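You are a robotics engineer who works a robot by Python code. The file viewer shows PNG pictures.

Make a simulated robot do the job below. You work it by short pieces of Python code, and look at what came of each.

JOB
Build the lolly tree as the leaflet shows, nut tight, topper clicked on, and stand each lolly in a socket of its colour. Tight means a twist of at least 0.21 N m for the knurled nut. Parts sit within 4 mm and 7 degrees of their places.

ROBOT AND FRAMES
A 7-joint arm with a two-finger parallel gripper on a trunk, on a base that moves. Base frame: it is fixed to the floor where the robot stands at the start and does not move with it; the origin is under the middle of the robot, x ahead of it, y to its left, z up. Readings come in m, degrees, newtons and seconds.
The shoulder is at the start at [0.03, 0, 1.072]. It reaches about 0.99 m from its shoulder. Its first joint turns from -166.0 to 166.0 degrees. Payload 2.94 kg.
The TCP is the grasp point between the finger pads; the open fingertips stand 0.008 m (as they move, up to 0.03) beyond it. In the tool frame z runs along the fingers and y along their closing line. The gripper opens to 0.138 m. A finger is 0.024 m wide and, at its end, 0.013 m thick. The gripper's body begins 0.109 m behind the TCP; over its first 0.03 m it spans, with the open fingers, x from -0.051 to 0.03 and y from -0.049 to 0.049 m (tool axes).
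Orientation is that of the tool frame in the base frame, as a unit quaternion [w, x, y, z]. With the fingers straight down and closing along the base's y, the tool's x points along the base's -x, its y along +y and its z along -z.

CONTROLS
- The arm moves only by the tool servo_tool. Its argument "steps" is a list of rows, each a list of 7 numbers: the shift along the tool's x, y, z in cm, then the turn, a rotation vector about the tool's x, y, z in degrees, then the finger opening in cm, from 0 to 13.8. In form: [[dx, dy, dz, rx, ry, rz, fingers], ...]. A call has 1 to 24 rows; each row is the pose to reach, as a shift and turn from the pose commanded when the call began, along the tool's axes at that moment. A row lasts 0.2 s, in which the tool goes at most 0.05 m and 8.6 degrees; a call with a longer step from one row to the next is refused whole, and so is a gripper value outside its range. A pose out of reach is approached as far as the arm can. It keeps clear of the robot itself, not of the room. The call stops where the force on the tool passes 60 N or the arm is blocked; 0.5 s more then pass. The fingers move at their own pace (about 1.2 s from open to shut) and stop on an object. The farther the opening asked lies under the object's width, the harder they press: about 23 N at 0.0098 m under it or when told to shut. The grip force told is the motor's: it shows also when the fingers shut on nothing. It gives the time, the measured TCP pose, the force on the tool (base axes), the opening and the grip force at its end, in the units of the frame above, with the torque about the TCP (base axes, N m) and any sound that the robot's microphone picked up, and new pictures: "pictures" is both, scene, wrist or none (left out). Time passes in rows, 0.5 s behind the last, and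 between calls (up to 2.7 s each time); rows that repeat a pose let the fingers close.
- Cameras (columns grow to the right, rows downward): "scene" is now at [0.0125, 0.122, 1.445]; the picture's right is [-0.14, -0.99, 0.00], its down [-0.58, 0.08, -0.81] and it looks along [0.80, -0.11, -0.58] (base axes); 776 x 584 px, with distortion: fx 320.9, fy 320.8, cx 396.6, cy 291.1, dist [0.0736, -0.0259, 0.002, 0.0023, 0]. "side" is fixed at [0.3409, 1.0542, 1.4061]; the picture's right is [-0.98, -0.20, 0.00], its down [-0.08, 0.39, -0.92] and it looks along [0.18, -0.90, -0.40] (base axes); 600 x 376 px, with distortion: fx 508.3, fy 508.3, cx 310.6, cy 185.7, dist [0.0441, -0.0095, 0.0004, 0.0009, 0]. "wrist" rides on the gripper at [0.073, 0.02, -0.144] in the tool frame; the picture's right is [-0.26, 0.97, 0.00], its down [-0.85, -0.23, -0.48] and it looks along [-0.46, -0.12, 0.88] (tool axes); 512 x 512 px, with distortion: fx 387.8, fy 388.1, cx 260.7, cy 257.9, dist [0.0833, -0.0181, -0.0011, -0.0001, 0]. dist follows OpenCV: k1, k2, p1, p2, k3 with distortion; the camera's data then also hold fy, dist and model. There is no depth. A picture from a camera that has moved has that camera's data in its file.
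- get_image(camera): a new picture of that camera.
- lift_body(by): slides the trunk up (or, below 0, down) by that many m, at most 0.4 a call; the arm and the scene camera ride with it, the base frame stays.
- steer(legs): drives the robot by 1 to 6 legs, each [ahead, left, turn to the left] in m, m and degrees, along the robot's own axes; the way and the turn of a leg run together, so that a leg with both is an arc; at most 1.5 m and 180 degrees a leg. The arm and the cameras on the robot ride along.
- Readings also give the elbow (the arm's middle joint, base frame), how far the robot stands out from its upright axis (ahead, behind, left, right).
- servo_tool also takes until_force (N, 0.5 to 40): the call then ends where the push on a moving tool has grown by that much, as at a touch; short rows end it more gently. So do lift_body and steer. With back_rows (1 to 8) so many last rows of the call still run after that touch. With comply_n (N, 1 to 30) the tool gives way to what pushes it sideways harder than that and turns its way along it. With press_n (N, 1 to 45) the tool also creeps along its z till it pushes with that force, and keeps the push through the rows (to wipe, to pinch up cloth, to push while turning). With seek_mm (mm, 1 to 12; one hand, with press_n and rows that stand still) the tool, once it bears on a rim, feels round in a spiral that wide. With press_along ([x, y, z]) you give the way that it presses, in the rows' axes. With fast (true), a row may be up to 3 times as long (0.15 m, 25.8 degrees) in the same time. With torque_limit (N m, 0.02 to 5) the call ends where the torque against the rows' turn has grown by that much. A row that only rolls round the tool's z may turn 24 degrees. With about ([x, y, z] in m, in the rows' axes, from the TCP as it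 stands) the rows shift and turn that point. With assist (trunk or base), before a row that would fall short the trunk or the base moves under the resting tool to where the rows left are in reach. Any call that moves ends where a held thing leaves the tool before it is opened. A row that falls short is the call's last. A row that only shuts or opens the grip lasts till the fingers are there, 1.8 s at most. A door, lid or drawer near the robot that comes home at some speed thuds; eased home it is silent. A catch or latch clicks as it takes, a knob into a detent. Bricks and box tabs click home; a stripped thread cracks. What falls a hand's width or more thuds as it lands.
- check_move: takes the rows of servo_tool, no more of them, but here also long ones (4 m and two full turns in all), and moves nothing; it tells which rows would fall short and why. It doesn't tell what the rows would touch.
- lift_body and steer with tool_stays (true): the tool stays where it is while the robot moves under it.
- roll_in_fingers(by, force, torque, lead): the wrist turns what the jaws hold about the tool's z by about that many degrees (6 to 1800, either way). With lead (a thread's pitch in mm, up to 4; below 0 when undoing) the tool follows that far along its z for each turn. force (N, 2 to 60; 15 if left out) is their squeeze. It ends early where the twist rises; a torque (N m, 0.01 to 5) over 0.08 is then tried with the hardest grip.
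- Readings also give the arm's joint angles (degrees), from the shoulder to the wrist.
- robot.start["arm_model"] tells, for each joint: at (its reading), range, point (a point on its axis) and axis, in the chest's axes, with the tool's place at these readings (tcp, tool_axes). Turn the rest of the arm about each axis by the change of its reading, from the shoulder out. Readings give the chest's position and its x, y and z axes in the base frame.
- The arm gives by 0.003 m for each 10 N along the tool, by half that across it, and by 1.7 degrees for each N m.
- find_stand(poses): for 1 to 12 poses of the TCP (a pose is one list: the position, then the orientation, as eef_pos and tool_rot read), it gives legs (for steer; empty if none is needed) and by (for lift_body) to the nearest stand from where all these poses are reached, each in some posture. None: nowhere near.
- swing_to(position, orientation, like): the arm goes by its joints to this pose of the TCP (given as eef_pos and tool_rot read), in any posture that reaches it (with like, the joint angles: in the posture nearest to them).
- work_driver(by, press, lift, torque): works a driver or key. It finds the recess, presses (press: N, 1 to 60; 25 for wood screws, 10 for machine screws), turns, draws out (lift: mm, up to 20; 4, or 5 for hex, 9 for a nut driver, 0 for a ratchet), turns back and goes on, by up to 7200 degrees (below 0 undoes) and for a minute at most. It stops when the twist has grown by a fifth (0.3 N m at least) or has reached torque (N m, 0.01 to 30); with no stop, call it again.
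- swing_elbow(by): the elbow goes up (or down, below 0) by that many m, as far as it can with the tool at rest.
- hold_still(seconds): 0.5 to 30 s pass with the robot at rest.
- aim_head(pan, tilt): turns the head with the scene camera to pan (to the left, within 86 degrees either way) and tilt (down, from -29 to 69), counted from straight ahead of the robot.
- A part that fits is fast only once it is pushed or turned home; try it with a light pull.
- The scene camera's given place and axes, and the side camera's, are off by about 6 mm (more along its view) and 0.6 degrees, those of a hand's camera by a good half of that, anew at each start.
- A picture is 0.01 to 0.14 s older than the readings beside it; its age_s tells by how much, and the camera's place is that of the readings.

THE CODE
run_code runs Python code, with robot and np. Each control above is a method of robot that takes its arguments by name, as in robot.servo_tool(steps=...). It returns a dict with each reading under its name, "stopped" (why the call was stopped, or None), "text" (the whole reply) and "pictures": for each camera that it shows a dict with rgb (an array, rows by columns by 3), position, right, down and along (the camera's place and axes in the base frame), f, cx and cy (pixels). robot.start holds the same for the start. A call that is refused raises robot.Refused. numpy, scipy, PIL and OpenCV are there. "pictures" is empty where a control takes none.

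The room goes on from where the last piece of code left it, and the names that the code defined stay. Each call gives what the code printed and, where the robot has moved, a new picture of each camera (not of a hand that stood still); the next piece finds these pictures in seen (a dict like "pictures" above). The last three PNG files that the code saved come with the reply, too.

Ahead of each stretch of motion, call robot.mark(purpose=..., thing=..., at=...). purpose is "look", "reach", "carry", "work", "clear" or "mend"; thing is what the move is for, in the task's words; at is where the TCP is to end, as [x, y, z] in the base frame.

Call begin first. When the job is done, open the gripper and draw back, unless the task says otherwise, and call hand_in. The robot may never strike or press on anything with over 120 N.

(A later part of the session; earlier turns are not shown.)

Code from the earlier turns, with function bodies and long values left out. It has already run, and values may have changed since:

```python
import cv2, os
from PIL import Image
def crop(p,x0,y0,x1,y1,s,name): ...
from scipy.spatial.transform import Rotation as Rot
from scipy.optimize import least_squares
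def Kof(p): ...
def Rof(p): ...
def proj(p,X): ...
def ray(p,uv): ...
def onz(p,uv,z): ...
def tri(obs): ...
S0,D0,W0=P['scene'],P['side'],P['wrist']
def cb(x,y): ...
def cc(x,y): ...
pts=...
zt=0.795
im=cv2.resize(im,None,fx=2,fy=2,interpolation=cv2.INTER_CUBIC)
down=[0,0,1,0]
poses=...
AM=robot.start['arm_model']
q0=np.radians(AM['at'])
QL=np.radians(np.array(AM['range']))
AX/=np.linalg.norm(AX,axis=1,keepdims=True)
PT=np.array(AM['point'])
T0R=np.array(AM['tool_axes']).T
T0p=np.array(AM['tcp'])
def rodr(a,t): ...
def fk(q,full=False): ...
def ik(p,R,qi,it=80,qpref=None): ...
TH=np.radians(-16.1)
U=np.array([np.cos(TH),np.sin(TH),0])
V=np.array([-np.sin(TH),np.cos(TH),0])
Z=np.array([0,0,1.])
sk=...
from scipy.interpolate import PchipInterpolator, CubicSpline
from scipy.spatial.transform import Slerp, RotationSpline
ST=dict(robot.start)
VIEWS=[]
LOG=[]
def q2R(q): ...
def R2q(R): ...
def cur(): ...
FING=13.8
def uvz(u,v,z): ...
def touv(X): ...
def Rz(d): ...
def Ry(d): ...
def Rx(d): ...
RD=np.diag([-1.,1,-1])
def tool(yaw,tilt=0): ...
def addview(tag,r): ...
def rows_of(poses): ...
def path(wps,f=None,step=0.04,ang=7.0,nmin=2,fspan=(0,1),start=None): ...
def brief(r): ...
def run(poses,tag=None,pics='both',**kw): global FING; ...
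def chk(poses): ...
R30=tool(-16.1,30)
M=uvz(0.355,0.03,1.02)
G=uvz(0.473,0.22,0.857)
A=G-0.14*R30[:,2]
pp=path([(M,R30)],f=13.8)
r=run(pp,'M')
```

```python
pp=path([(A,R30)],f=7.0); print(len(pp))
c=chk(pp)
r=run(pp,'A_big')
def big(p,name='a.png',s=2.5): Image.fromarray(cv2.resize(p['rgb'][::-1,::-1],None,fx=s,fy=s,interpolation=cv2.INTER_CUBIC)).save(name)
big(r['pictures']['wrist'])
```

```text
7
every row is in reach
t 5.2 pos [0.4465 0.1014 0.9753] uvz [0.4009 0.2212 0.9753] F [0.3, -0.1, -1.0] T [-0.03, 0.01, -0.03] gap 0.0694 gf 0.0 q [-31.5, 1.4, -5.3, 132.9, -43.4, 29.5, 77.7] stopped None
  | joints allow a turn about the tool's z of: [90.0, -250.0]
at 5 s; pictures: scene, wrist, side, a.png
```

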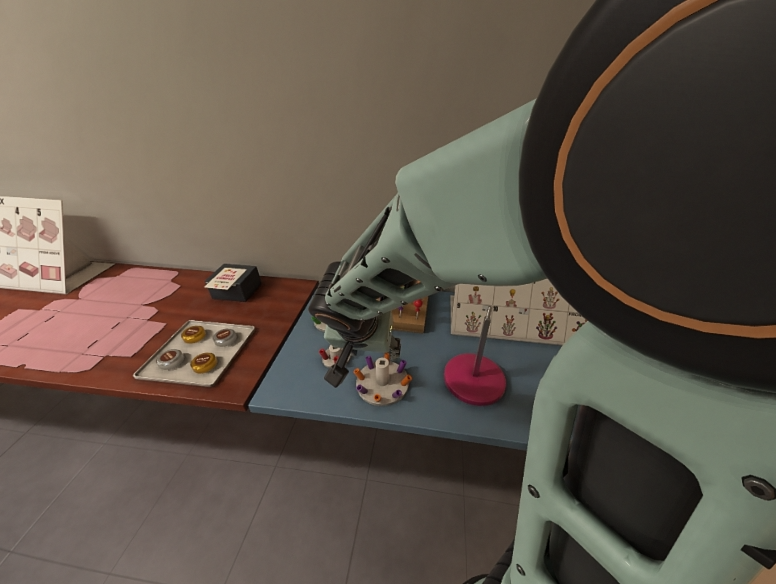

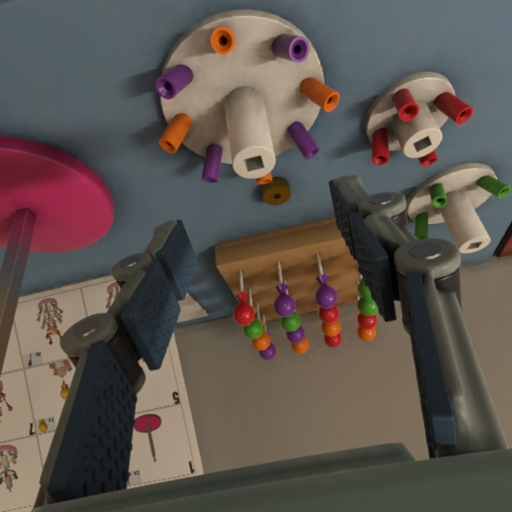

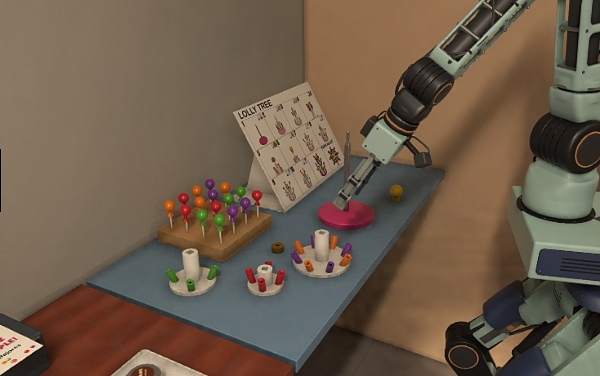

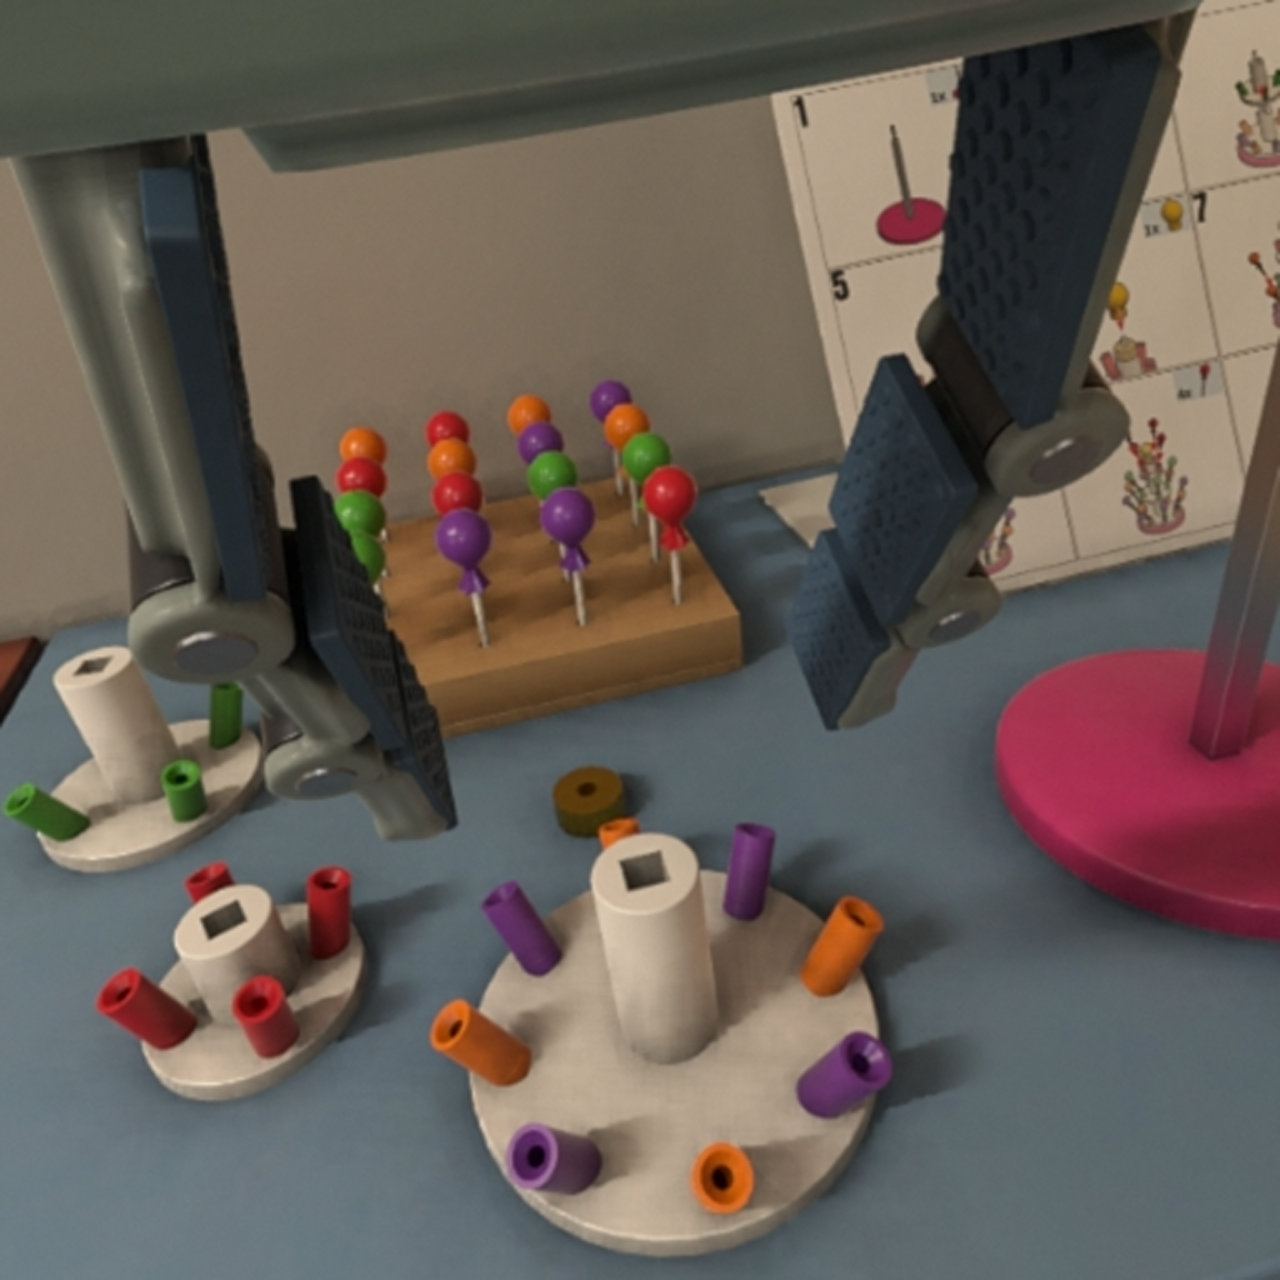

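```python
def wb(x,y,s=2.5): return (511-((x+.5)/s-.5),511-((y+.5)/s-.5))
OBS=[]
def ob(vi,cam,d,f=lambda x,y:(x,y)):
    for k,uv in d.items(): OBS.append((vi,cam,k,np.array(f(*uv))))
ob(1,'wrist',dict(poletop=(636,368),topper=(1195,906),L03=(293,613),L02=(192,636),L13=(300,569),L12=(207,589),L23=(307,530),L22=(220,549),L33=(313,499),L32=(231,515),L31=(149,532),L21=(130,567),L30=(62,549),nut=(168,904),big=(47,1032),big_oR=(300,1051),big_pFR=(221,1199),big_pBR=(259,961),big_oB=(146,952),lTL=(398,184),lTR=(1105,54),lBL=(527,723),lBR=(1203,557)),wb)
ob(2,'wrist',dict(L03=(670,491),L02=(567,516),L01=(463,537),L13=(646,457),L12=(552,475),L11=(457,495),L10=(360,516),L23=(626,426),L33=(610,401),L32=(529,416),L31=(447,432),L30=(363,450),nut=(587,789),big=(645,871),red=(223,919),green=(93,666),big_oL=(452,1023),big_pFL=(534,1155),big_oF=(723,1178),big_pFR=(866,1059),big_oR=(860,914),big_pBR=(754,833),big_pBL=(501,896),big_oB=(619,826),red_L=(120,989),red_F=(259,997),red_R=(330,881),red_B=(207,875),gr_F=(182,776),gr_L=(22,801)),wb)
ob(0,'wrist',dict(topper=(250,253.7),lBL=(404,396),lBR=(107,393)))
ob(0,'scene',{k:v[0] for k,v in {**pts,**sk}.items() if k not in('shoulder','polebot','blockc')},cb)
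ob(0,'side',{k:v[1] for k,v in {**pts,**sk}.items() if k not in('shoulder','polebot','blockc')},cc)
ob(0,'scene',dict(L01=(420,223),L02=(505,232),L10=(353,164),L11=(435,173),L12=(516,181),L13=(599,188),L20=(372,119),L21=(449,126),L22=(527,133),L23=(606,141),L31=(463,84),L32=(537,90)),cb)
ob(0,'side',dict(L01=(350,563),L02=(401,530),L10=(228,578),L11=(283,545),L12=(333,513),L13=(383,484),L20=(161,560),L21=(217,527),L22=(271,498),L23=(319,469),L31=(154,511),L32=(208,482),topper=(1005,484),lTL=(354,166),lTR=(651,46),lBL=(557,570)),cc)
ob(0,'scene',dict(topper=(554.5,411),lTL=(460.3,230.5),lTR=(622.8,238.6),lBL=(451,334)))
# nominal mount in the tool frame
for v in VIEWS:
    w=v['pics']['wrist']; print(v['R'].T@(w['position']-v['p']),(Rof(w)@v['R']).ravel())
def camfix(p,d):
    """camera dict moved by d = (shift in camera axes, rotvec in camera axes)"""
    R=Rof(p); q={k:p[k] for k in('f','fy','cx','cy','dist')}
    if 'rgb' in p: q['rgb']=p['rgb']
    q['position']=p['position']+R.T@d[:3]
    R2=Rot.from_rotvec(d[3:]).as_matrix().T@R
    q['right'],q['down'],q['along']=R2
    return q
names=sorted({o[2] for o in OBS}); CI={'wrist':0,'scene':1,'side':2}
X0=np.array([tri([(VIEWS[o[0]]['pics'][o[1]],o[3]) for o in OBS if o[2]==n])[0] for n in names])
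sig=np.array([[.003]*3+[np.radians(.35)]*3,[.006]*3+[np.radians(.6)]*3,[.006]*3+[np.radians(.6)]*3])
def res(x):
    d=x[:18].reshape(3,6);X=x[18:].reshape(-1,3);cams={};out=[]
    for vi,c,n,uv in OBS:
        if (vi,c) not in cams: cams[vi,c]=camfix(VIEWS[vi]['pics'][c],d[CI[c]])
        out.append((proj(cams[vi,c],X[names.index(n)])[0]-uv)/0.5)
    return np.r_[np.concatenate(out),(d/sig).ravel()]
s=least_squares(res,np.r_[np.zeros(18),X0.ravel()],loss='soft_l1',x_scale=0.01)
d=s.x[:18].reshape(3,6);print(d[:,:3]*1000,np.degrees(d[:,3:]));print('rms',np.sqrt(np.mean(res(s.x)**2))*.5)
cov=np.linalg.inv(s.jac.T@s.jac); print(np.sqrt(np.diag(cov))[:6])
PX={n:x for n,x in zip(names,s.x[18:].reshape(-1,3))}
for n in names: print(n,touv(PX[n]))
D_CAM=d.copy()
```

```text
[ 0.0735  0.0192 -0.1447] [-0.2621  0.965   0.0005 -0.8491 -0.2304 -0.4754 -0.4586 -0.125   0.8798]
[ 0.0706  0.0202 -0.1449] [-0.2625  0.9649  0.0023 -0.8487 -0.2298 -0.4763 -0.4591 -0.127   0.8793]
[ 0.0706  0.0196 -0.1467] [-0.2636  0.9646 -0.0001 -0.8498 -0.2323 -0.4731 -0.4564 -0.1246  0.881 ]
[[  0.7581   1.6942  -0.9768]
 [  3.1495   0.8572 -14.8086]
 [  2.0169  -2.1725   4.8492]] [[-0.0085  0.0788 -0.0971]
 [-1.0211  0.5082  0.1742]
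 [-0.1864  0.1178  0.058 ]]
rms 0.23278078067313238
[0.0025 0.0024 0.0018 0.0037 0.0028 0.0013]
L00 [0.686  0.2977 0.878 ]
L01 [0.6854 0.2481 0.8771]
L02 [0.6837 0.1986 0.8768]
L03 [0.682  0.1486 0.8783]
L10 [0.736  0.2959 0.8772]
L11 [0.7345 0.2467 0.8778]
L12 [0.7338 0.1975 0.8775]
L13 [0.7319 0.1478 0.8777]
L20 [0.7851 0.2954 0.8775]
L21 [0.7837 0.2462 0.8774]
L22 [0.7823 0.1963 0.8775]
L23 [0.7825 0.1465 0.8776]
L30 [0.8336 0.2944 0.877 ]
L31 [0.8335 0.2445 0.8771]
L32 [0.832  0.1952 0.8775]
L33 [0.8314 0.145  0.8771]
big [0.4685 0.217  0.86  ]
big_oB [0.5356 0.2154 0.8174]
big_oF [0.4036 0.2185 0.8172]
big_oL [0.4695 0.2823 0.8202]
big_oR [0.4685 0.1511 0.8169]
big_pBL [0.5159 0.2623 0.8184]
big_pBR [0.5156 0.1699 0.8162]
big_pFL [0.424  0.2643 0.8175]
big_pFR [0.4217 0.1713 0.8182]
gr_F [0.6348 0.3868 0.8189]
gr_L [0.6466 0.4533 0.8182]
green [0.6734 0.4146 0.8598]
lBL [0.6655 0.0467 0.7873]
lBR [ 0.6696 -0.3745  0.7855]
lTL [0.8126 0.0467 1.0476]
lTR [ 0.8123 -0.3663  1.0473]
nut [0.5821 0.2215 0.7986]
poletop [ 0.5111 -0.0091  1.0223]
red [0.5319 0.3544 0.8273]
red_B [0.5645 0.3664 0.8208]
red_F [0.5001 0.3417 0.8207]
red_L [0.5199 0.3871 0.821 ]
red_R [0.5451 0.3216 0.8193]
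topper [ 0.428  -0.1724  0.8124]
at 5 s; pictures: none, as the robot has not moved
```

```python
for i in range(3):
    g=robot.get_image(camera='wrist'); w=g['pictures']['wrist']; print(g['text'],w['position'],w['along'],w['age_s'])
print(VIEWS[2]['pics']['wrist']['position'],VIEWS[2]['pics']['wrist']['along'])
print(np.abs(w['rgb'].astype(float)-VIEWS[2]['pics']['wrist']['rgb']).mean())
for v,l in zip(VIEWS,[robot.start]+LOG):
    pf,Rf=fk(np.radians(v['q'])); ch=np.array(l['chest position'])
    w=v['pics']['wrist']
    print('meas',v['p'],'fk',pf+ch,'chest',ch,l['chest axes'],l['robot x, y, heading'],'scene',v['pics']['scene']['position'],v['pics']['scene']['along'])
    print('   cam in fk tool',Rf.T@(w['position']-pf-ch), np.degrees(Rot.from_matrix(Rf.T@v['R']).as_rotvec()))
print(LOG[-1]['text'])
```

```text
taken [0.3221 0.158  1.066 ] [ 0.7719 -0.3541 -0.528 ] 0.029
taken [0.3221 0.158  1.066 ] [ 0.7719 -0.3541 -0.528 ] 0.029
taken [0.3221 0.158  1.066 ] [ 0.7719 -0.3541 -0.528 ] 0.029
[0.3221 0.158  1.066 ] [ 0.7719 -0.3541 -0.528 ]
1.1011072794596355
meas [ 0.2476 -0.2413  1.0417] fk [ 0.2466 -0.2415  1.041 ] chest [ 0.0003 -0.0005  1.0712] [[1.0, 0.0, 0.0], [0.0, 1.0, 0.0], [0.0, 0.0, 1.0]] [0.0002, 0.0016, -0.1] scene [0.0125 0.122  1.445 ] [ 0.8034 -0.1128 -0.5847]
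   cam in fk tool [ 0.0727  0.0196 -0.1453] [ 0.1095 -0.0653 -0.0277]
meas [ 0.3488 -0.0706  1.0218] fk [ 0.3498 -0.0713  1.0218] chest [ 0.0002 -0.0006  1.0709] [[1.0, 0.0, 0.0001], [0.0, 1.0, 0.0001], [-0.0001, -0.0001, 1.0]] [0.0002, 0.0016, -0.1] scene [0.0124 0.1219 1.4447] [ 0.8034 -0.1128 -0.5846]
   cam in fk tool [ 0.0719  0.0203 -0.1454] [-0.098  -0.0724 -0.1031]
meas [0.4465 0.1014 0.9753] fk [0.4468 0.1016 0.9759] chest [ 0.0003 -0.0005  1.0716] [[1.0, 0.0, 0.0], [0.0, 1.0, 0.0], [0.0, 0.0, 1.0]] [0.0002, 0.0016, -0.1] scene [0.0125 0.1219 1.4454] [ 0.8034 -0.1128 -0.5847]
   cam in fk tool [ 0.0714  0.0194 -0.1462] [ 0.02   -0.133   0.0681]
t: 5.2
eef_pos: [0.4465, 0.1014, 0.9753]
tool_rot: [0.26, 0.136, 0.955, -0.037]
ft_force: [0.3, -0.1, -1.0]
torque: [-0.03, 0.01, -0.03]
finger_gap: 0.0694
grasp_force: 0.0
joint angles: [-31.5, 1.4, -5.3, 132.9, -43.4, 29.5, 77.7]
elbow: [0.0704, 0.0195, 1.4346]
joints allow a turn about the tool's z of: [90.0, -250.0]
trunk travel left (down, up): [-0.292, 0.162]
robot x, y, heading: [0.0002, 0.0016, -0.1]
stands out: [0.484, 0.283, 0.283, 0.283]
chest position: [0.0003, -0.0005, 1.0716]
chest axes: [[1.0, 0.0, 0.0], [0.0, 1.0, 0.0], [0.0, 0.0, 1.0]]
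head pan, tilt: [-8.0, 35.8]
at 5 s; pictures: none, as the robot has not moved
```

```python
lib=r'''
import numpy as np, cv2
from scipy.spatial.transform import Rotation as Rot
from scipy.ndimage import map_coordinates, gaussian_filter
Zv=np.array([0,0,1.])
def basis(n):
    a=np.array([0.3,0.9,0.1]) if abs(n[1])<0.8 else np.array([1.,0,0])
    e1=a-n*(a@n); e1/=np.linalg.norm(e1); return e1,np.cross(n,e1)
# every contour gives (points, points a little further along it)
def circ(c,n,r,N,e1=None):
    if e1 is None: e1,e2=basis(n)
    else: e2=np.cross(n,e1)
    t=np.linspace(0,2*np.pi,N,endpoint=False)
    o=np.cos(t)[:,None]*e1+np.sin(t)[:,None]*e2
    return c+r*o, -np.sin(t)[:,None]*e1+np.cos(t)[:,None]*e2, o
def sph(c,r,C,N):
    v=c-C;D=np.linalg.norm(v);n=v/D
    return circ(c-n*r*r/D,n,r*np.sqrt(1-r*r/D/D),N)
def seg(a,b,N,o,t0=0.15,t1=0.85):
    t=np.linspace(t0,t1,N)[:,None]; d=(b-a)/np.linalg.norm(b-a)
    return a+(b-a)*t,np.tile(d,(N,1)),np.tile(o,(N,1))
def cyl(a,b,r,C,N,t0=0.15,t1=0.85):
    d=(b-a)/np.linalg.norm(b-a);v=C-a;v=v-d*(v@d);D=max(np.linalg.norm(v),r*1.01);v=v/np.linalg.norm(v);w=np.cross(d,v)
    cs=r/D;sn=np.sqrt(1-cs*cs);out=[]
    for s in(1,-1):
        o=cs*v+s*sn*w; out.append(seg(a+r*o,b+r*o,N,o,t0,t1))
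    return tuple(np.concatenate(x) for x in zip(*out))
def hit_sph(C,X,c,r):
    d=X-C;L=np.linalg.norm(d,axis=1);d=d/L[:,None];t=d@(c-C);h=r*r-(np.sum((c-C)**2)-t*t)
    return (h>0)&(t-np.sqrt(np.maximum(h,0))<L)&(t>0)
def hit_cyl(C,X,a,b,r):
    n=b-a;H=np.linalg.norm(n);n=n/H;d=X-C;o=C-a
    dz=d@n;oz=o@n;dp=d-dz[:,None]*n;op=o-oz*n
    A=np.sum(dp*dp,1)+1e-12;B=dp@op;Cc=op@op-r*r;h=B*B-A*Cc;sq=np.sqrt(np.maximum(h,0))
    t0=(-B-sq)/A;t1=(-B+sq)/A;dz=np.where(abs(dz)<1e-9,1e-9,dz);z0=-oz/dz;z1=(H-oz)/dz
    lo=np.maximum(np.maximum(t0,np.minimum(z0,z1)),0);hi=np.minimum(np.minimum(t1,np.maximum(z0,z1)),1)
    return (h>0)&(lo<hi)
def cls(rgb,c):
    h=cv2.cvtColor(np.clip(rgb,0,255).astype(np.float32).reshape(-1,1,3)/255,cv2.COLOR_RGB2HSV).reshape(-1,3);H,S,V=h.T
    return {'red':((H>340)|(H<10))&(S>.5),'orange':(H>12)&(H<36)&(S>.72),'purple':(H>265)&(H<325)&(S>.25),'green':(H>75)&(H<135)&(S>.45),
     'yellow':(H>32)&(H<58)&(S>.65),'pink':(H>320)&(H<358)&(S>.45),'white':(H>10)&(H<60)&(S<.42)&(V>.22),'brass':(H>22)&(H<65)&(S>.5),'any':H>-1}[c]
'''
open('/workdir/runs/start0/geo.py','w').write(lib); exec(lib)
LC={'L00':'green','L01':'purple','L02':'purple','L03':'red','L10':'green','L11':'red','L12':'green','L13':'green','L20':'red','L21':'orange','L22':'purple','L23':'orange','L30':'orange','L31':'red','L32':'orange','L33':'purple'}
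PAR={};SIG={}
def par(k,v,s): PAR[k]=np.atleast_1d(np.array(v,float)).copy();SIG[k]=np.broadcast_to(np.array(s,float),PAR[k].shape).copy()
par('zt',0.785,.01)
for n in LC: par(n,PX[n],.01)
par('rl',.0125,.003)
# tier: pose (x,y,dz,yaw); dims (disc r, disc h, hub r, hub h, hole half, mouth r, mouth z, tilt)
def yaw_of(a,b): d=PX[a]-PX[b]; return np.arctan2(d[1],d[0])
par('big',[*PX['big'][:2],0,yaw_of('big_oB','big_oF')],[.01,.01,1e-5,.2]); par('big_d',[.064,.006,.015,.075,.0062,.0655,.033,.52],[.005]*7+[.2])
par('green',[*PX['green'][:2],0,yaw_of('gr_F','green')-np.pi/4],[.01,.01,1e-5,.2]); par('green_d',[.047,.006,.015,.075,.0062,.0475,.034,.45],[.005]*7+[.2])
par('red',[*PX['red'][:2],0,yaw_of('red_B','red_F')],[.01,.01,1e-5,.2]); par('red_d',[.037,.006,.015,.042,.0062,.035,.036,.26],[.005]*7+[.2])
par('rs',.0052,.002)
par('base',[*PX['poletop'][:2],TH],[.01,.01,.3]); par('base_d',[.07,.018,.003,.006,.205,.004,.237],[.005,.004,.002,.001,.01,.001,.01]) # R, h, fillet, pole half, shoulder, stud r, top
par('nut',[*PX['nut'][:2]],.01); par('nut_d',[.014,.0135],.003)
par('top',[*PX['topper'][:2]],.01); par('top_d',[.016,.028,.0095],.004)
TIER={'big':[(45*i,'orange' if i%2==0 else 'purple') for i in range(8)],'green':[(45+90*i,'green') for i in range(4)],'red':[(90*i,'red') for i in range(4)]}
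def tier_geo(name,o,R,Pm,C):
    rd,hd,rh,hh,w,rm,zm,tl=Pm[name+'_d'];rs=Pm['rs'][0];n=R[:,2];ex,ey=R[:,0],R[:,1];E=[];S=[]
    top=o+n*hh
    S+=[('c',o,o+n*hd,rd),('c',o,top,rh)]
    E.append(('hubtop','white',circ(top,n,rh,36,ex)));E.append(('hub','white',cyl(o+n*hd,top,rh,C,8)))
    for nm,h,sg in(('disc_t',hd,1),('disc_b',0,-1)):
        X,T,O=circ(o+n*h,n,rd,72,ex);E.append((nm,'white',(X,T,O),sg*np.sum((X-C)*O,1)>0.01))
    for a,b in((ex,ey),(ey,-ex),(-ex,-ey),(-ey,ex)):
        E.append(('hole','white',seg(top+w*(a-b),top+w*(a+b),5,-a,.25,.75)))
    for ang,col in TIER[name]:
        e=np.cos(np.radians(ang))*ex+np.sin(np.radians(ang))*ey;ax=np.sin(tl)*e+np.cos(tl)*n;m=o+rm*e+zm*n;ft=m-ax*(zm-hd)/np.cos(tl)
        S.append(('c',ft,m,rs));E.append(('sock',col,cyl(ft,m,rs,C,6,.2,.9)))
        X,T,O=circ(m,ax,rs,16,np.cross(n,e));E.append(('mouth',col,(X,T,O),np.sum((X-C)*O,1)*np.sign((C-m)@ax)>-0.002))
    return E,S
def geo(name,Pm,C,view=None):
    zt=Pm['zt'][0]
    if name in LC: return [('ball',LC[name],sph(Pm[name],Pm['rl'][0],C,24))],[('s',Pm[name],Pm['rl'][0]),('c',Pm[name]-[0,0,.025],Pm[name],.006)]
    if name in TIER:
        x,y,dz,yaw=Pm[name];return tier_geo(name,np.array([x,y,zt+dz]),Rz(np.degrees(yaw)),Pm,C)
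    if name=='base':
        x,y,yaw=Pm['base'];Rb,h,fl,w,hs,rs,ht=Pm['base_d'];o=np.array([x,y,zt]);R=Rz(np.degrees(yaw));ex,ey=R[:,0],R[:,1];E=[]
        for hz,sg in((h-fl,1),(fl,-1)):
            X,T,O=circ(o+Zv*hz,Zv,Rb-fl,90,ex);v=X-C;v/=np.linalg.norm(v,axis=1,keepdims=True);nn=np.cross(T,v);nn*=np.sign(np.sum(nn*O,1))[:,None];nn/=np.linalg.norm(nn,axis=1,keepdims=True)
            E.append(('rim','pink',(X+fl*nn*1.0,T,nn),sg*np.sum(v*O,1)>0.05))
        for a in(1,-1):
            for b in(1,-1):
                c=o+w*(a*ex+b*ey);sil=((C-c)@ex*a>0)!=((C-c)@ey*b>0)
                E.append(('pole','any',seg(c+Zv*h,c+Zv*hs,30,(a*ex+b*ey)*.707,.05,.97),np.full(30,sil)))
        E.append(('stud','any',cyl(o+Zv*hs,o+Zv*ht,rs,C,6,.25,.7)))
        return E,[('c',o,o+Zv*(h-fl),Rb-fl),('c',o,o+Zv*hs,w)]
    if name=='nut':
        o=np.array([*Pm['nut'],zt]);r,h=Pm['nut_d'];E=[('nutside','brass',cyl(o,o+Zv*h,r,C,4))]
        for hz,sg in((h,1),(0,-1)):
            X,T,O=circ(o+Zv*hz,Zv,r,36);E.append(('nut','brass',(X,T,O),sg*np.sum((X-C)*O,1)>0.0))
        return E,[('c',o,o+Zv*h,r)]
    if name=='top':
        o=np.array([*Pm['top'],zt]);r,h,rc=Pm['top_d'];X,T,O=circ(o,Zv,rc,24)
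        return [('tball','yellow',sph(o+Zv*h,r,C,40)),('tneck','yellow',cyl(o,o+Zv*.012,rc,C,3)),('tfoot','yellow',(X,T,O),np.sum((X-C)*O,1)<0)],[('s',o+Zv*h,r),('c',o,o+Zv*h,rc)]
DEP={**{n:[n,'rl'] for n in LC},**{n:[n,n+'_d','rs','zt'] for n in TIER},'base':['base','base_d','zt'],'nut':['nut','nut_d','zt'],'top':['top','top_d','zt']}
for c in CI: par('cam_'+c,D_CAM[CI[c]],sig[CI[c]])
PRI={k:v.copy() for k,v in PAR.items()}
for c in CI: PRI['cam_'+c]=np.zeros(6)
FR=[]  # frames: dict(vi,cam,objs,mask)
def addframe(vi,cam,objs,mask=None,sp=.0006,sr=.05):
    k='v%d%s'%(vi,cam);par(k,np.zeros(6),[sp]*3+[np.radians(sr)]*3 if cam=='wrist' else 1e-6);PRI[k]=np.zeros(6)
    f=dict(vi=vi,cam=cam,objs=list(objs),mask=mask,key=k,pic=VIEWS[vi]['pics'][cam]);FR.append(f);return f
def fcam(f,Pm=None):
    Pm=PAR if Pm is None else Pm
    return camfix(f['pic'],Pm['cam_'+f['cam']]+Pm[f['key']])
def polymask(polys,f=lambda x,y:(x,y),shape=(512,512)):
    m=np.zeros(shape,np.uint8)
    for p in polys: cv2.fillPoly(m,[np.round([f(*q) for q in p]).astype(np.int32)],1)
    return cv2.dilate(m,np.ones((7,7),np.uint8))>0
def match(f,rng=3.0,thr=3.0):
    cam=fcam(f);C=cam['position'];G={n:geo(n,PAR,C,f) for n in f['objs']};sol=[s for g in G.values() for s in g[1]]
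    if 'im' not in f: f['im']=gaussian_filter(f['pic']['rgb'].astype(np.float32),(.6,.6,0))
    im=f['im'];Hh,Ww=im.shape[:2];f['m']={}
    def samp(uv): return np.stack([map_coordinates(im[...,c],[uv[...,1],uv[...,0]],order=1,mode='nearest') for c in range(3)],-1)
    for n,(E,_) in G.items():
        if not E: continue
        X,T,O=[np.concatenate([e[2][i] for e in E]) for i in range(3)]
        ok=np.concatenate([e[3] if len(e)>3 else np.ones(len(e[2][0]),bool) for e in E]).copy()
        cl=np.concatenate([[e[1]]*len(e[2][0]) for e in E]);kind=np.concatenate([[e[0]]*len(e[2][0]) for e in E])
        dv=(X-C);L=np.linalg.norm(dv,axis=1);dv/=L[:,None];ok&=dv@cam['along']>0.55
        Xe=X+O*.0004-dv*.0006
        for s in sol: ok&=~(hit_sph(C,Xe,s[1],s[2]) if s[0]=='s' else hit_cyl(C,Xe,s[1],s[2],s[3]))
        uv=proj(cam,X);tt=proj(cam,X+T*1e-4)-uv;tt/=np.linalg.norm(tt,axis=1,keepdims=True)+1e-12;nn=np.c_[-tt[:,1],tt[:,0]]
        sg=np.sign(np.sum((proj(cam,X+O*1e-4)-uv)*nn,1));nn*=np.where(sg==0,1,sg)[:,None]
        nn[kind=='hole']*=1
        ok&=(uv[:,0]>4)&(uv[:,0]<Ww-5)&(uv[:,1]>4)&(uv[:,1]<Hh-5)
        if f['mask'] is not None: ok&=~f['mask'][np.clip(uv[:,1],0,Hh-1).astype(int),np.clip(uv[:,0],0,Ww-1).astype(int)]
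        I=np.where(ok)[0]
        if len(I)==0: continue
        ts=np.arange(-rng-1,rng+1.01,.25);pr=samp(uv[I,None]+nn[I,None]*ts[None,:,None])
        g=np.linalg.norm(pr[:,4:]-pr[:,:-4],axis=2);tg=ts[2:-2]
        g=gaussian_filter(g,(0,1));gw=g*np.exp(-.5*(tg/(rng*1.0))**2)
        pk=np.zeros_like(g,bool);pk[:,1:-1]=(g[:,1:-1]>=g[:,:-2])&(g[:,1:-1]>g[:,2:])
        j=np.argmax(gw*pk,1);j=np.clip(j,1,len(tg)-2);a=np.arange(len(I));g0,g1,g2=g[a,j-1],g[a,j],g[a,j+1]
        off=tg[j]+.25*np.clip(.5*(g0-g2)/(g0-2*g1+g2-1e-9),-1,1);e=uv[I]+nn[I]*off[:,None]
        good=pk[a,j]&(g1>thr);ins=samp(e-nn[I]*1.7);outs=samp(e+nn[I]*2.2)
        for c in set(cl[I]):
            m=cl[I]==c;good[m]&=cls(ins[m],c)
            if c not in('white','any'): good[m]&=~cls(outs[m],c)
        I=I[good]
        if len(I): f['m'][n]=(I,e[good],nn[I],kind[I])
def pts_of(n,Pm,C,f): return np.concatenate([e[2][0] for e in geo(n,Pm,C,f)[0]])
def solve(frames,free,iters=3,sc=.35,show=True):
    idx={};k=0
    for p in free: idx[p]=slice(k,k+len(PAR[p]));k+=len(PAR[p])
    for it in range(iters):
        H=np.zeros((k,k));b=np.zeros(k);allr=[]
        for f in frames:
            cam=fcam(f);C=cam['position'];cp=[]
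            for i in range(6):
                dd=PAR['cam_'+f['cam']]+PAR[f['key']];dd[i]+=1e-5;cp.append(camfix(f['pic'],dd))
            f['r']={}
            for n,(I,e,nn,kind) in f['m'].items():
                X=pts_of(n,PAR,C,f)[I];rf=lambda cm,X:np.sum((proj(cm,X)-e)*nn,1);r=rf(cam,X);J=np.zeros((len(I),k));f['r'][n]=r
                Jc=np.stack([(rf(c,X)-r)/1e-5 for c in cp],1)
                for p in('cam_'+f['cam'],f['key']):
                    if p in idx: J[:,idx[p]]=Jc
                for p in DEP[n]:
                    if p not in idx: continue
                    for i in range(len(PAR[p])):
                        PAR[p][i]+=1e-5;J[:,idx[p].start+i]=(rf(cam,pts_of(n,PAR,C,f)[I])-r)/1e-5;PAR[p][i]-=1e-5
                w=1/(1+(r/sc)**2)/(.5**2)*f.get('w',1);H+=J.T@(J*w[:,None]);b+=J.T@(w*r);allr.append(r)
        for p in free:
            s=idx[p];H[s,s]+=np.diag(1/SIG[p]**2);b[s]+=(PAR[p]-PRI[p])/SIG[p]**2
        dx=-np.linalg.solve(H,b)
        for p in free: PAR[p]+=dx[idx[p]]
    r=np.concatenate(allr);sd=np.sqrt(np.diag(np.linalg.inv(H)))
    if show: print('n',len(r),'median|r|',np.median(abs(r)).round(3),'>1px',(abs(r)>1).mean().round(3))
    return {p:sd[idx[p]] for p in free}
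def overlay(f,name,box=None,s=2.5,flip=True):
    im=f['pic']['rgb'];x0,y0,x1,y1=box or (0,0,im.shape[1],im.shape[0]);cam=fcam(f)
    o=cv2.resize(np.ascontiguousarray(im[y0:y1,x0:x1]),None,fx=s,fy=s,interpolation=cv2.INTER_CUBIC)
    for n,(I,e,nn,kind) in f['m'].items():
        uv=proj(cam,pts_of(n,PAR,cam['position'],f)[I]);r=abs(np.sum((uv-e)*nn,1))
        for q,ri in zip(uv,r): cv2.circle(o,tuple(np.round(((q-[x0,y0]+.5)*s-.5)*16).astype(int)),20,(0,255,255) if ri<.6 else (255,0,255),-1,cv2.LINE_AA,4)
    Image.fromarray(o[::-1,::-1] if flip and f['cam']=='wrist' else o).save(name)
ALL=list(DEP)
body=[(0,0),(1280,0),(1280,10),(900,95),(280,178),(240,135),(0,165)]
mopen=polymask([body,[(0,500),(80,610),(110,615),(212,705),(220,850),(125,868),(0,800)],[(1180,0),(1280,0),(1280,500),(1140,570),(1110,620),(1035,642),(975,530),(1075,370),(1215,165)],[(0,150),(40,150),(40,310),(0,310)]],wb)
m70=polymask([body,[(10,150),(210,130),(280,490),(320,475),(445,730),(458,830),(385,843),(265,795),(240,690),(125,650),(125,500)],[(960,40),(1190,10),(1185,100),(1100,380),(1135,430),(1005,600),(925,660),(890,720),(830,732),(785,635),(820,530),(885,352),(915,320),(940,290)]],wb)
addframe(0,'wrist',ALL,mopen);addframe(1,'wrist',ALL,mopen);addframe(2,'wrist',ALL,m70);addframe(0,'scene',ALL);addframe(0,'side',ALL)
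import time;t0=time.time()
for rng,sc in((4,2),(3,1),(2.5,.6),(2,.4),(1.5,.35)):
    for f in FR: match(f,rng if f['cam']=='wrist' else min(rng,2))
    SD=solve(FR,list(PAR),2,sc)
print(time.time()-t0)
for k in PAR:
    if k not in LC: print(k,PAR[k]*1000,'+-',SD[k]*1000)
overlay(FR[1],'a.png');overlay(FR[2],'b.png');overlay(FR[4],'c.png',(145,110,420,310),4)
```

```text
n 3959 median|r| 0.226 >1px 0.098
n 4141 median|r| 0.19 >1px 0.068
n 4137 median|r| 0.176 >1px 0.064
n 4136 median|r| 0.171 >1px 0.061
n 4106 median|r| 0.168 >1px 0.046
13.185194969177246
zt [784.8543] +- [1.6117]
rl [12.6369] +- [0.0453]
big [ 512.9323   77.4106    0.0001 -301.7809] +- [1.176  1.5301 0.01   1.8805]
big_d [ 65.4707   7.3638  15.8467  74.0072   6.2187  66.364   33.0181 500.5063] +- [0.1816 0.3295 0.0614 0.2499 0.0783 0.1653 0.1972 5.4868]
green [  766.0879   210.521     -0.0001 -3586.0659] +- [1.3421 1.6009 0.01   3.7759]
green_d [ 48.6652   7.4451  15.8953  74.2254   6.2034  47.5103  33.1542 405.5701] +- [ 0.2482  0.3866  0.1077  0.2608  0.1774  0.2658  0.3444 15.3579]
red [612.0035 191.8661   0.      82.0003] +- [1.2411 1.567  0.01   2.8754]
red_d [ 37.7428   7.3479  15.8685  41.2225   6.2364  35.2667  35.2184 280.4133] +- [0.1642 0.361  0.0809 0.213  0.1015 0.1476 0.2244 9.7825]
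rs [7.2241] +- [0.0324]
base [ 489.3224 -151.7674 -333.3461] +- [ 1.1667  1.5626 13.6069]
base_d [ 74.668   16.9611   2.8472   5.8741 204.9773   3.7819 236.9816] +- [ 0.2091  0.4602  0.4997  0.0365  9.9998  0.1163 10.    ]
nut [623.333   49.9157] +- [1.1853 1.5236]
nut_d [14.8061 13.4692] +- [0.1108 0.2776]
top [ 364.4093 -284.4579] +- [1.2809 1.6643]
top_d [17.7613 28.6275 10.8102] +- [0.0722 0.3156 0.1597]
cam_wrist [ 1.5162  0.7299  0.0779 -5.9977 -0.6138 -2.4932] +- [1.6597 1.3347 1.3458 1.0623 1.3935 1.218 ]
cam_scene [ -1.393    3.3422 -15.5371 -12.5375  14.7556   0.4439] +- [1.982  1.6253 1.8324 1.3556 1.5828 1.2243]
cam_side [ 6.1734 -1.8435 -0.948  -2.0399 -2.3715  5.1568] +- [2.4769 1.7788 2.952  1.0729 1.7512 0.9931]
v0wrist [ 0.5819  0.1035  0.0423 -0.3008  0.1535 -0.3172] +- [0.5206 0.5421 0.525  0.7878 0.7772 0.7448]
v1wrist [-0.1346 -0.029  -0.1615  0.735  -0.6009  1.0264] +- [0.4094 0.4316 0.4214 0.668  0.6549 0.5967]
v2wrist [-0.3866 -0.0452  0.1223 -0.5566  0.4349 -0.7601] +- [0.5005 0.4461 0.4443 0.6608 0.6761 0.6216]
v0scene [-0.  0. -0. -0.  0.  0.] +- [0.001 0.001 0.001 0.001 0.001 0.001]
v0side [ 0. -0. -0. -0. -0.  0.] +- [0.001 0.001 0.001 0.001 0.001 0.001]
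at 5 s; pictures: a.png, b.png, c.png
```

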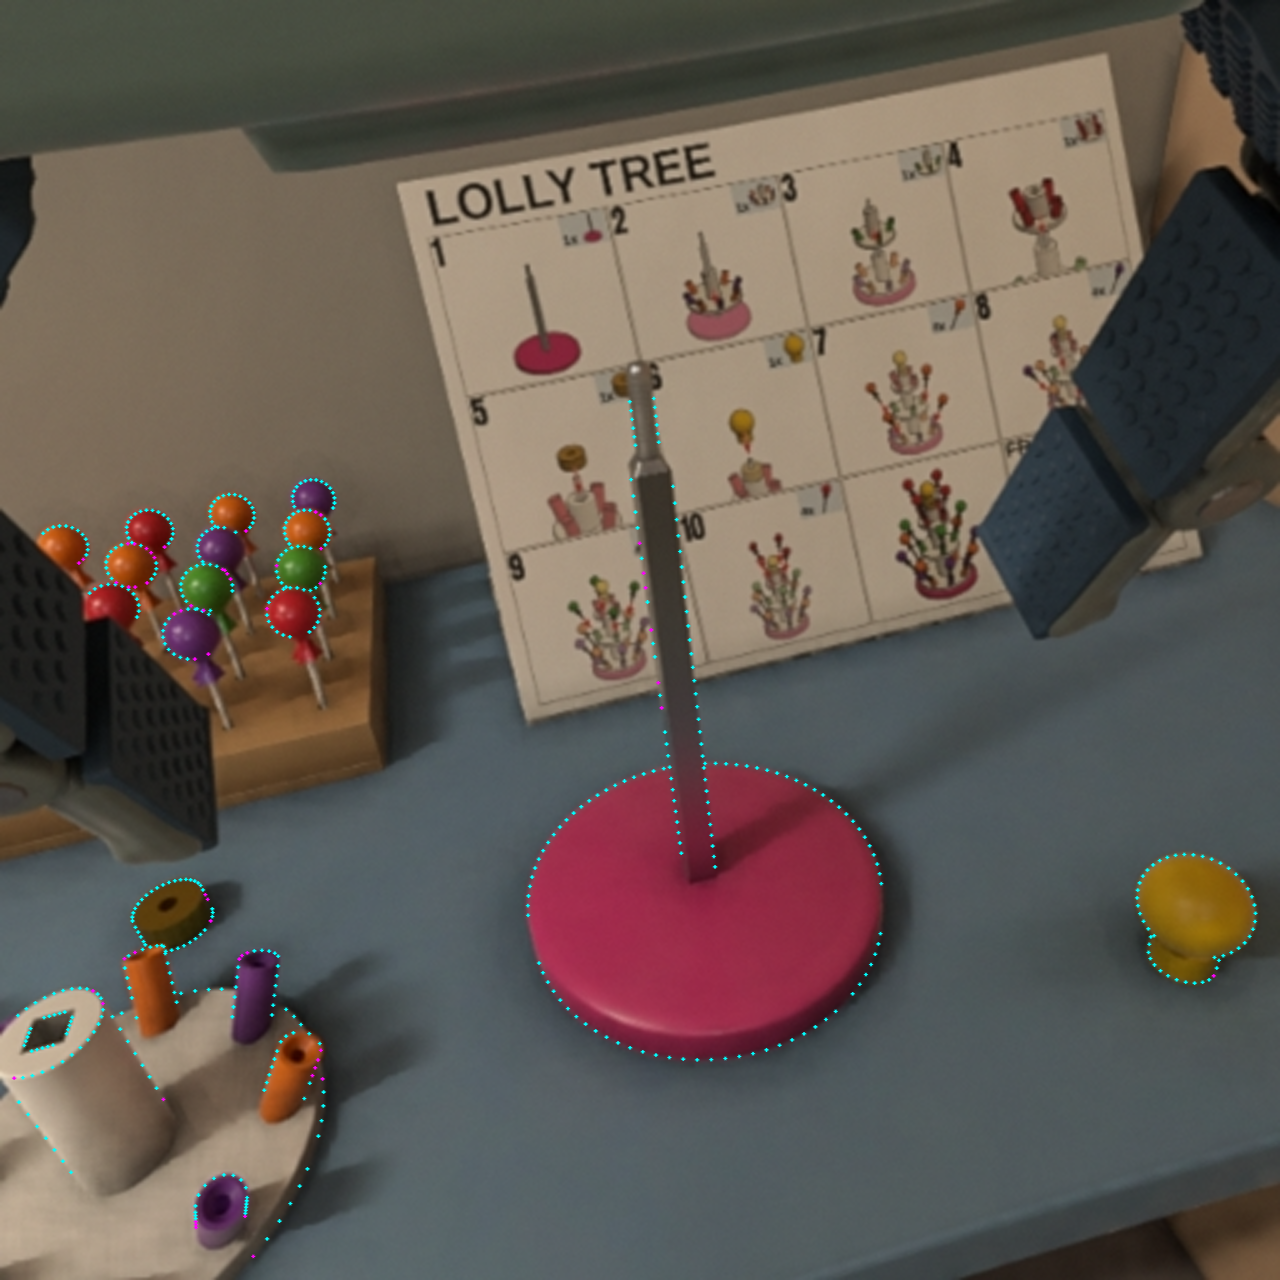

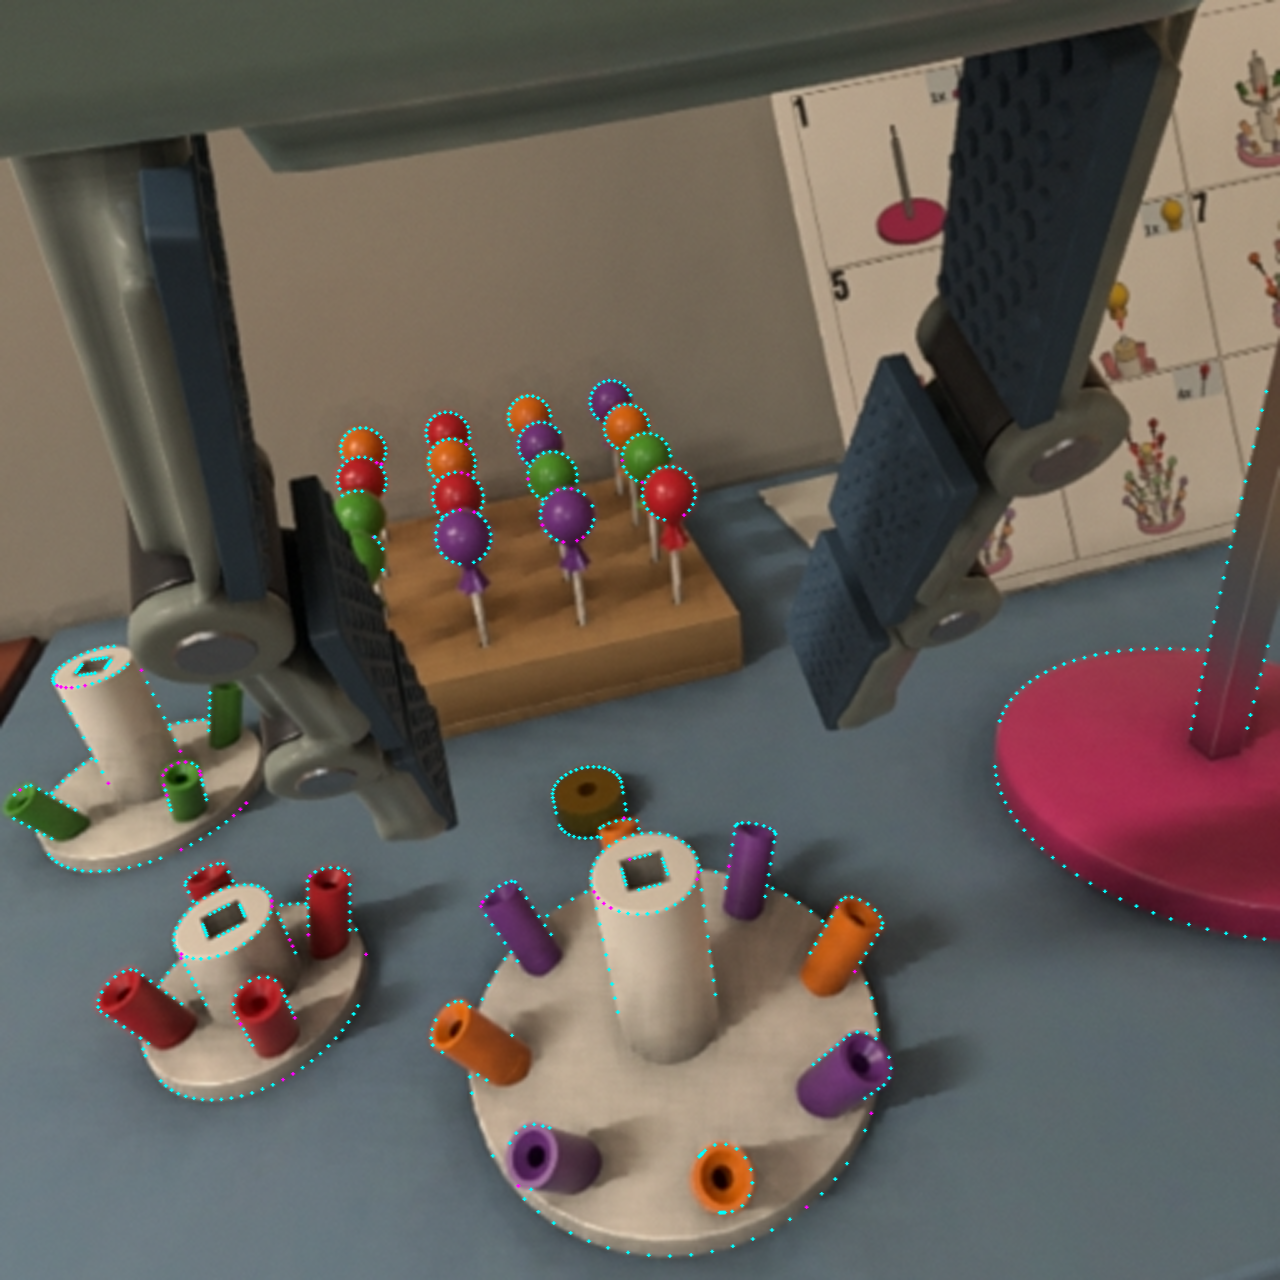

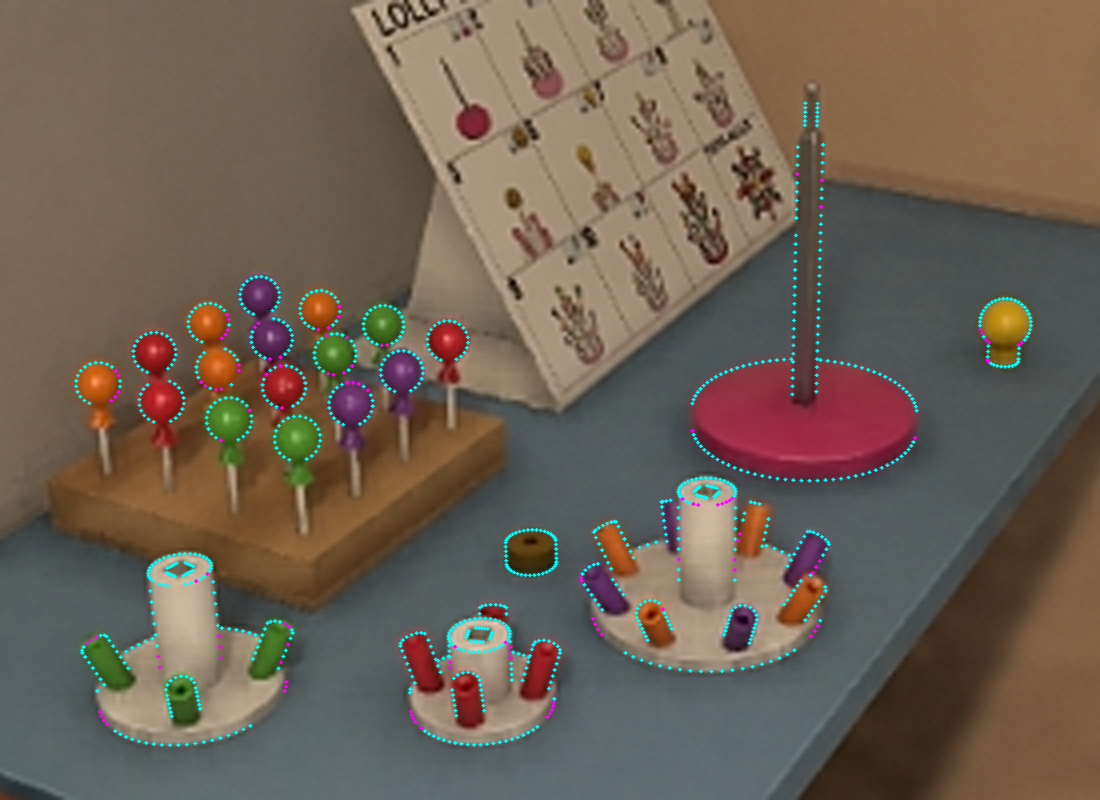

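```python
def zoom(pic,box,s,gamma=1.0,flip=True,grid=10):
    x0,y0,x1,y1=box; im=pic['rgb'] if isinstance(pic,dict) else pic
    o=cv2.resize(np.ascontiguousarray(im[y0:y1,x0:x1]),None,fx=s,fy=s,interpolation=cv2.INTER_CUBIC)
    o=(255*(o/255.)**gamma).astype(np.uint8)
    if grid:
        for x in range((x0//grid+1)*grid,x1,grid):
            X=int((x-x0+.5)*s);cv2.line(o,(X,0),(X,8),(255,255,0),1);cv2.putText(o,str(x),(X-12,20),0,.35,(255,255,0),1)
        for y in range((y0//grid+1)*grid,y1,grid):
            Y=int((y-y0+.5)*s);cv2.line(o,(0,Y),(8,Y),(255,255,0),1);cv2.putText(o,str(y),(10,Y+4),0,.35,(255,255,0),1)
    return o
def sheet(ims,name,cols=2):
    h=max(i.shape[0] for i in ims);w=max(i.shape[1] for i in ims);rows=(len(ims)+cols-1)//cols
    o=np.zeros((rows*h,cols*w,3),np.uint8)
    for k,i in enumerate(ims): o[k//cols*h:k//cols*h+i.shape[0],k%cols*w:k%cols*w+i.shape[1]]=i
    Image.fromarray(o).save(name)
W1=VIEWS[1]['pics']['wrist'];W2=VIEWS[2]['pics']['wrist']
sheet([zoom(W0,(50,245,130,325),8,.6),zoom(W0,(410,160,490,240),8,.6),zoom(W2,(140,210,220,290),8,.6),zoom(W2,(315,165,395,245),8,.6)],'a.png')
sheet([zoom(W1,(225,310,285,375),10,.8),zoom(W1,(205,145,265,210),10,.8),zoom(W2,(0,195,60,260),10,.8),zoom(W0,(365,300,425,365),10,.8)],'b.png')
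```

```text
at 5 s; pictures: a.png, b.png
```

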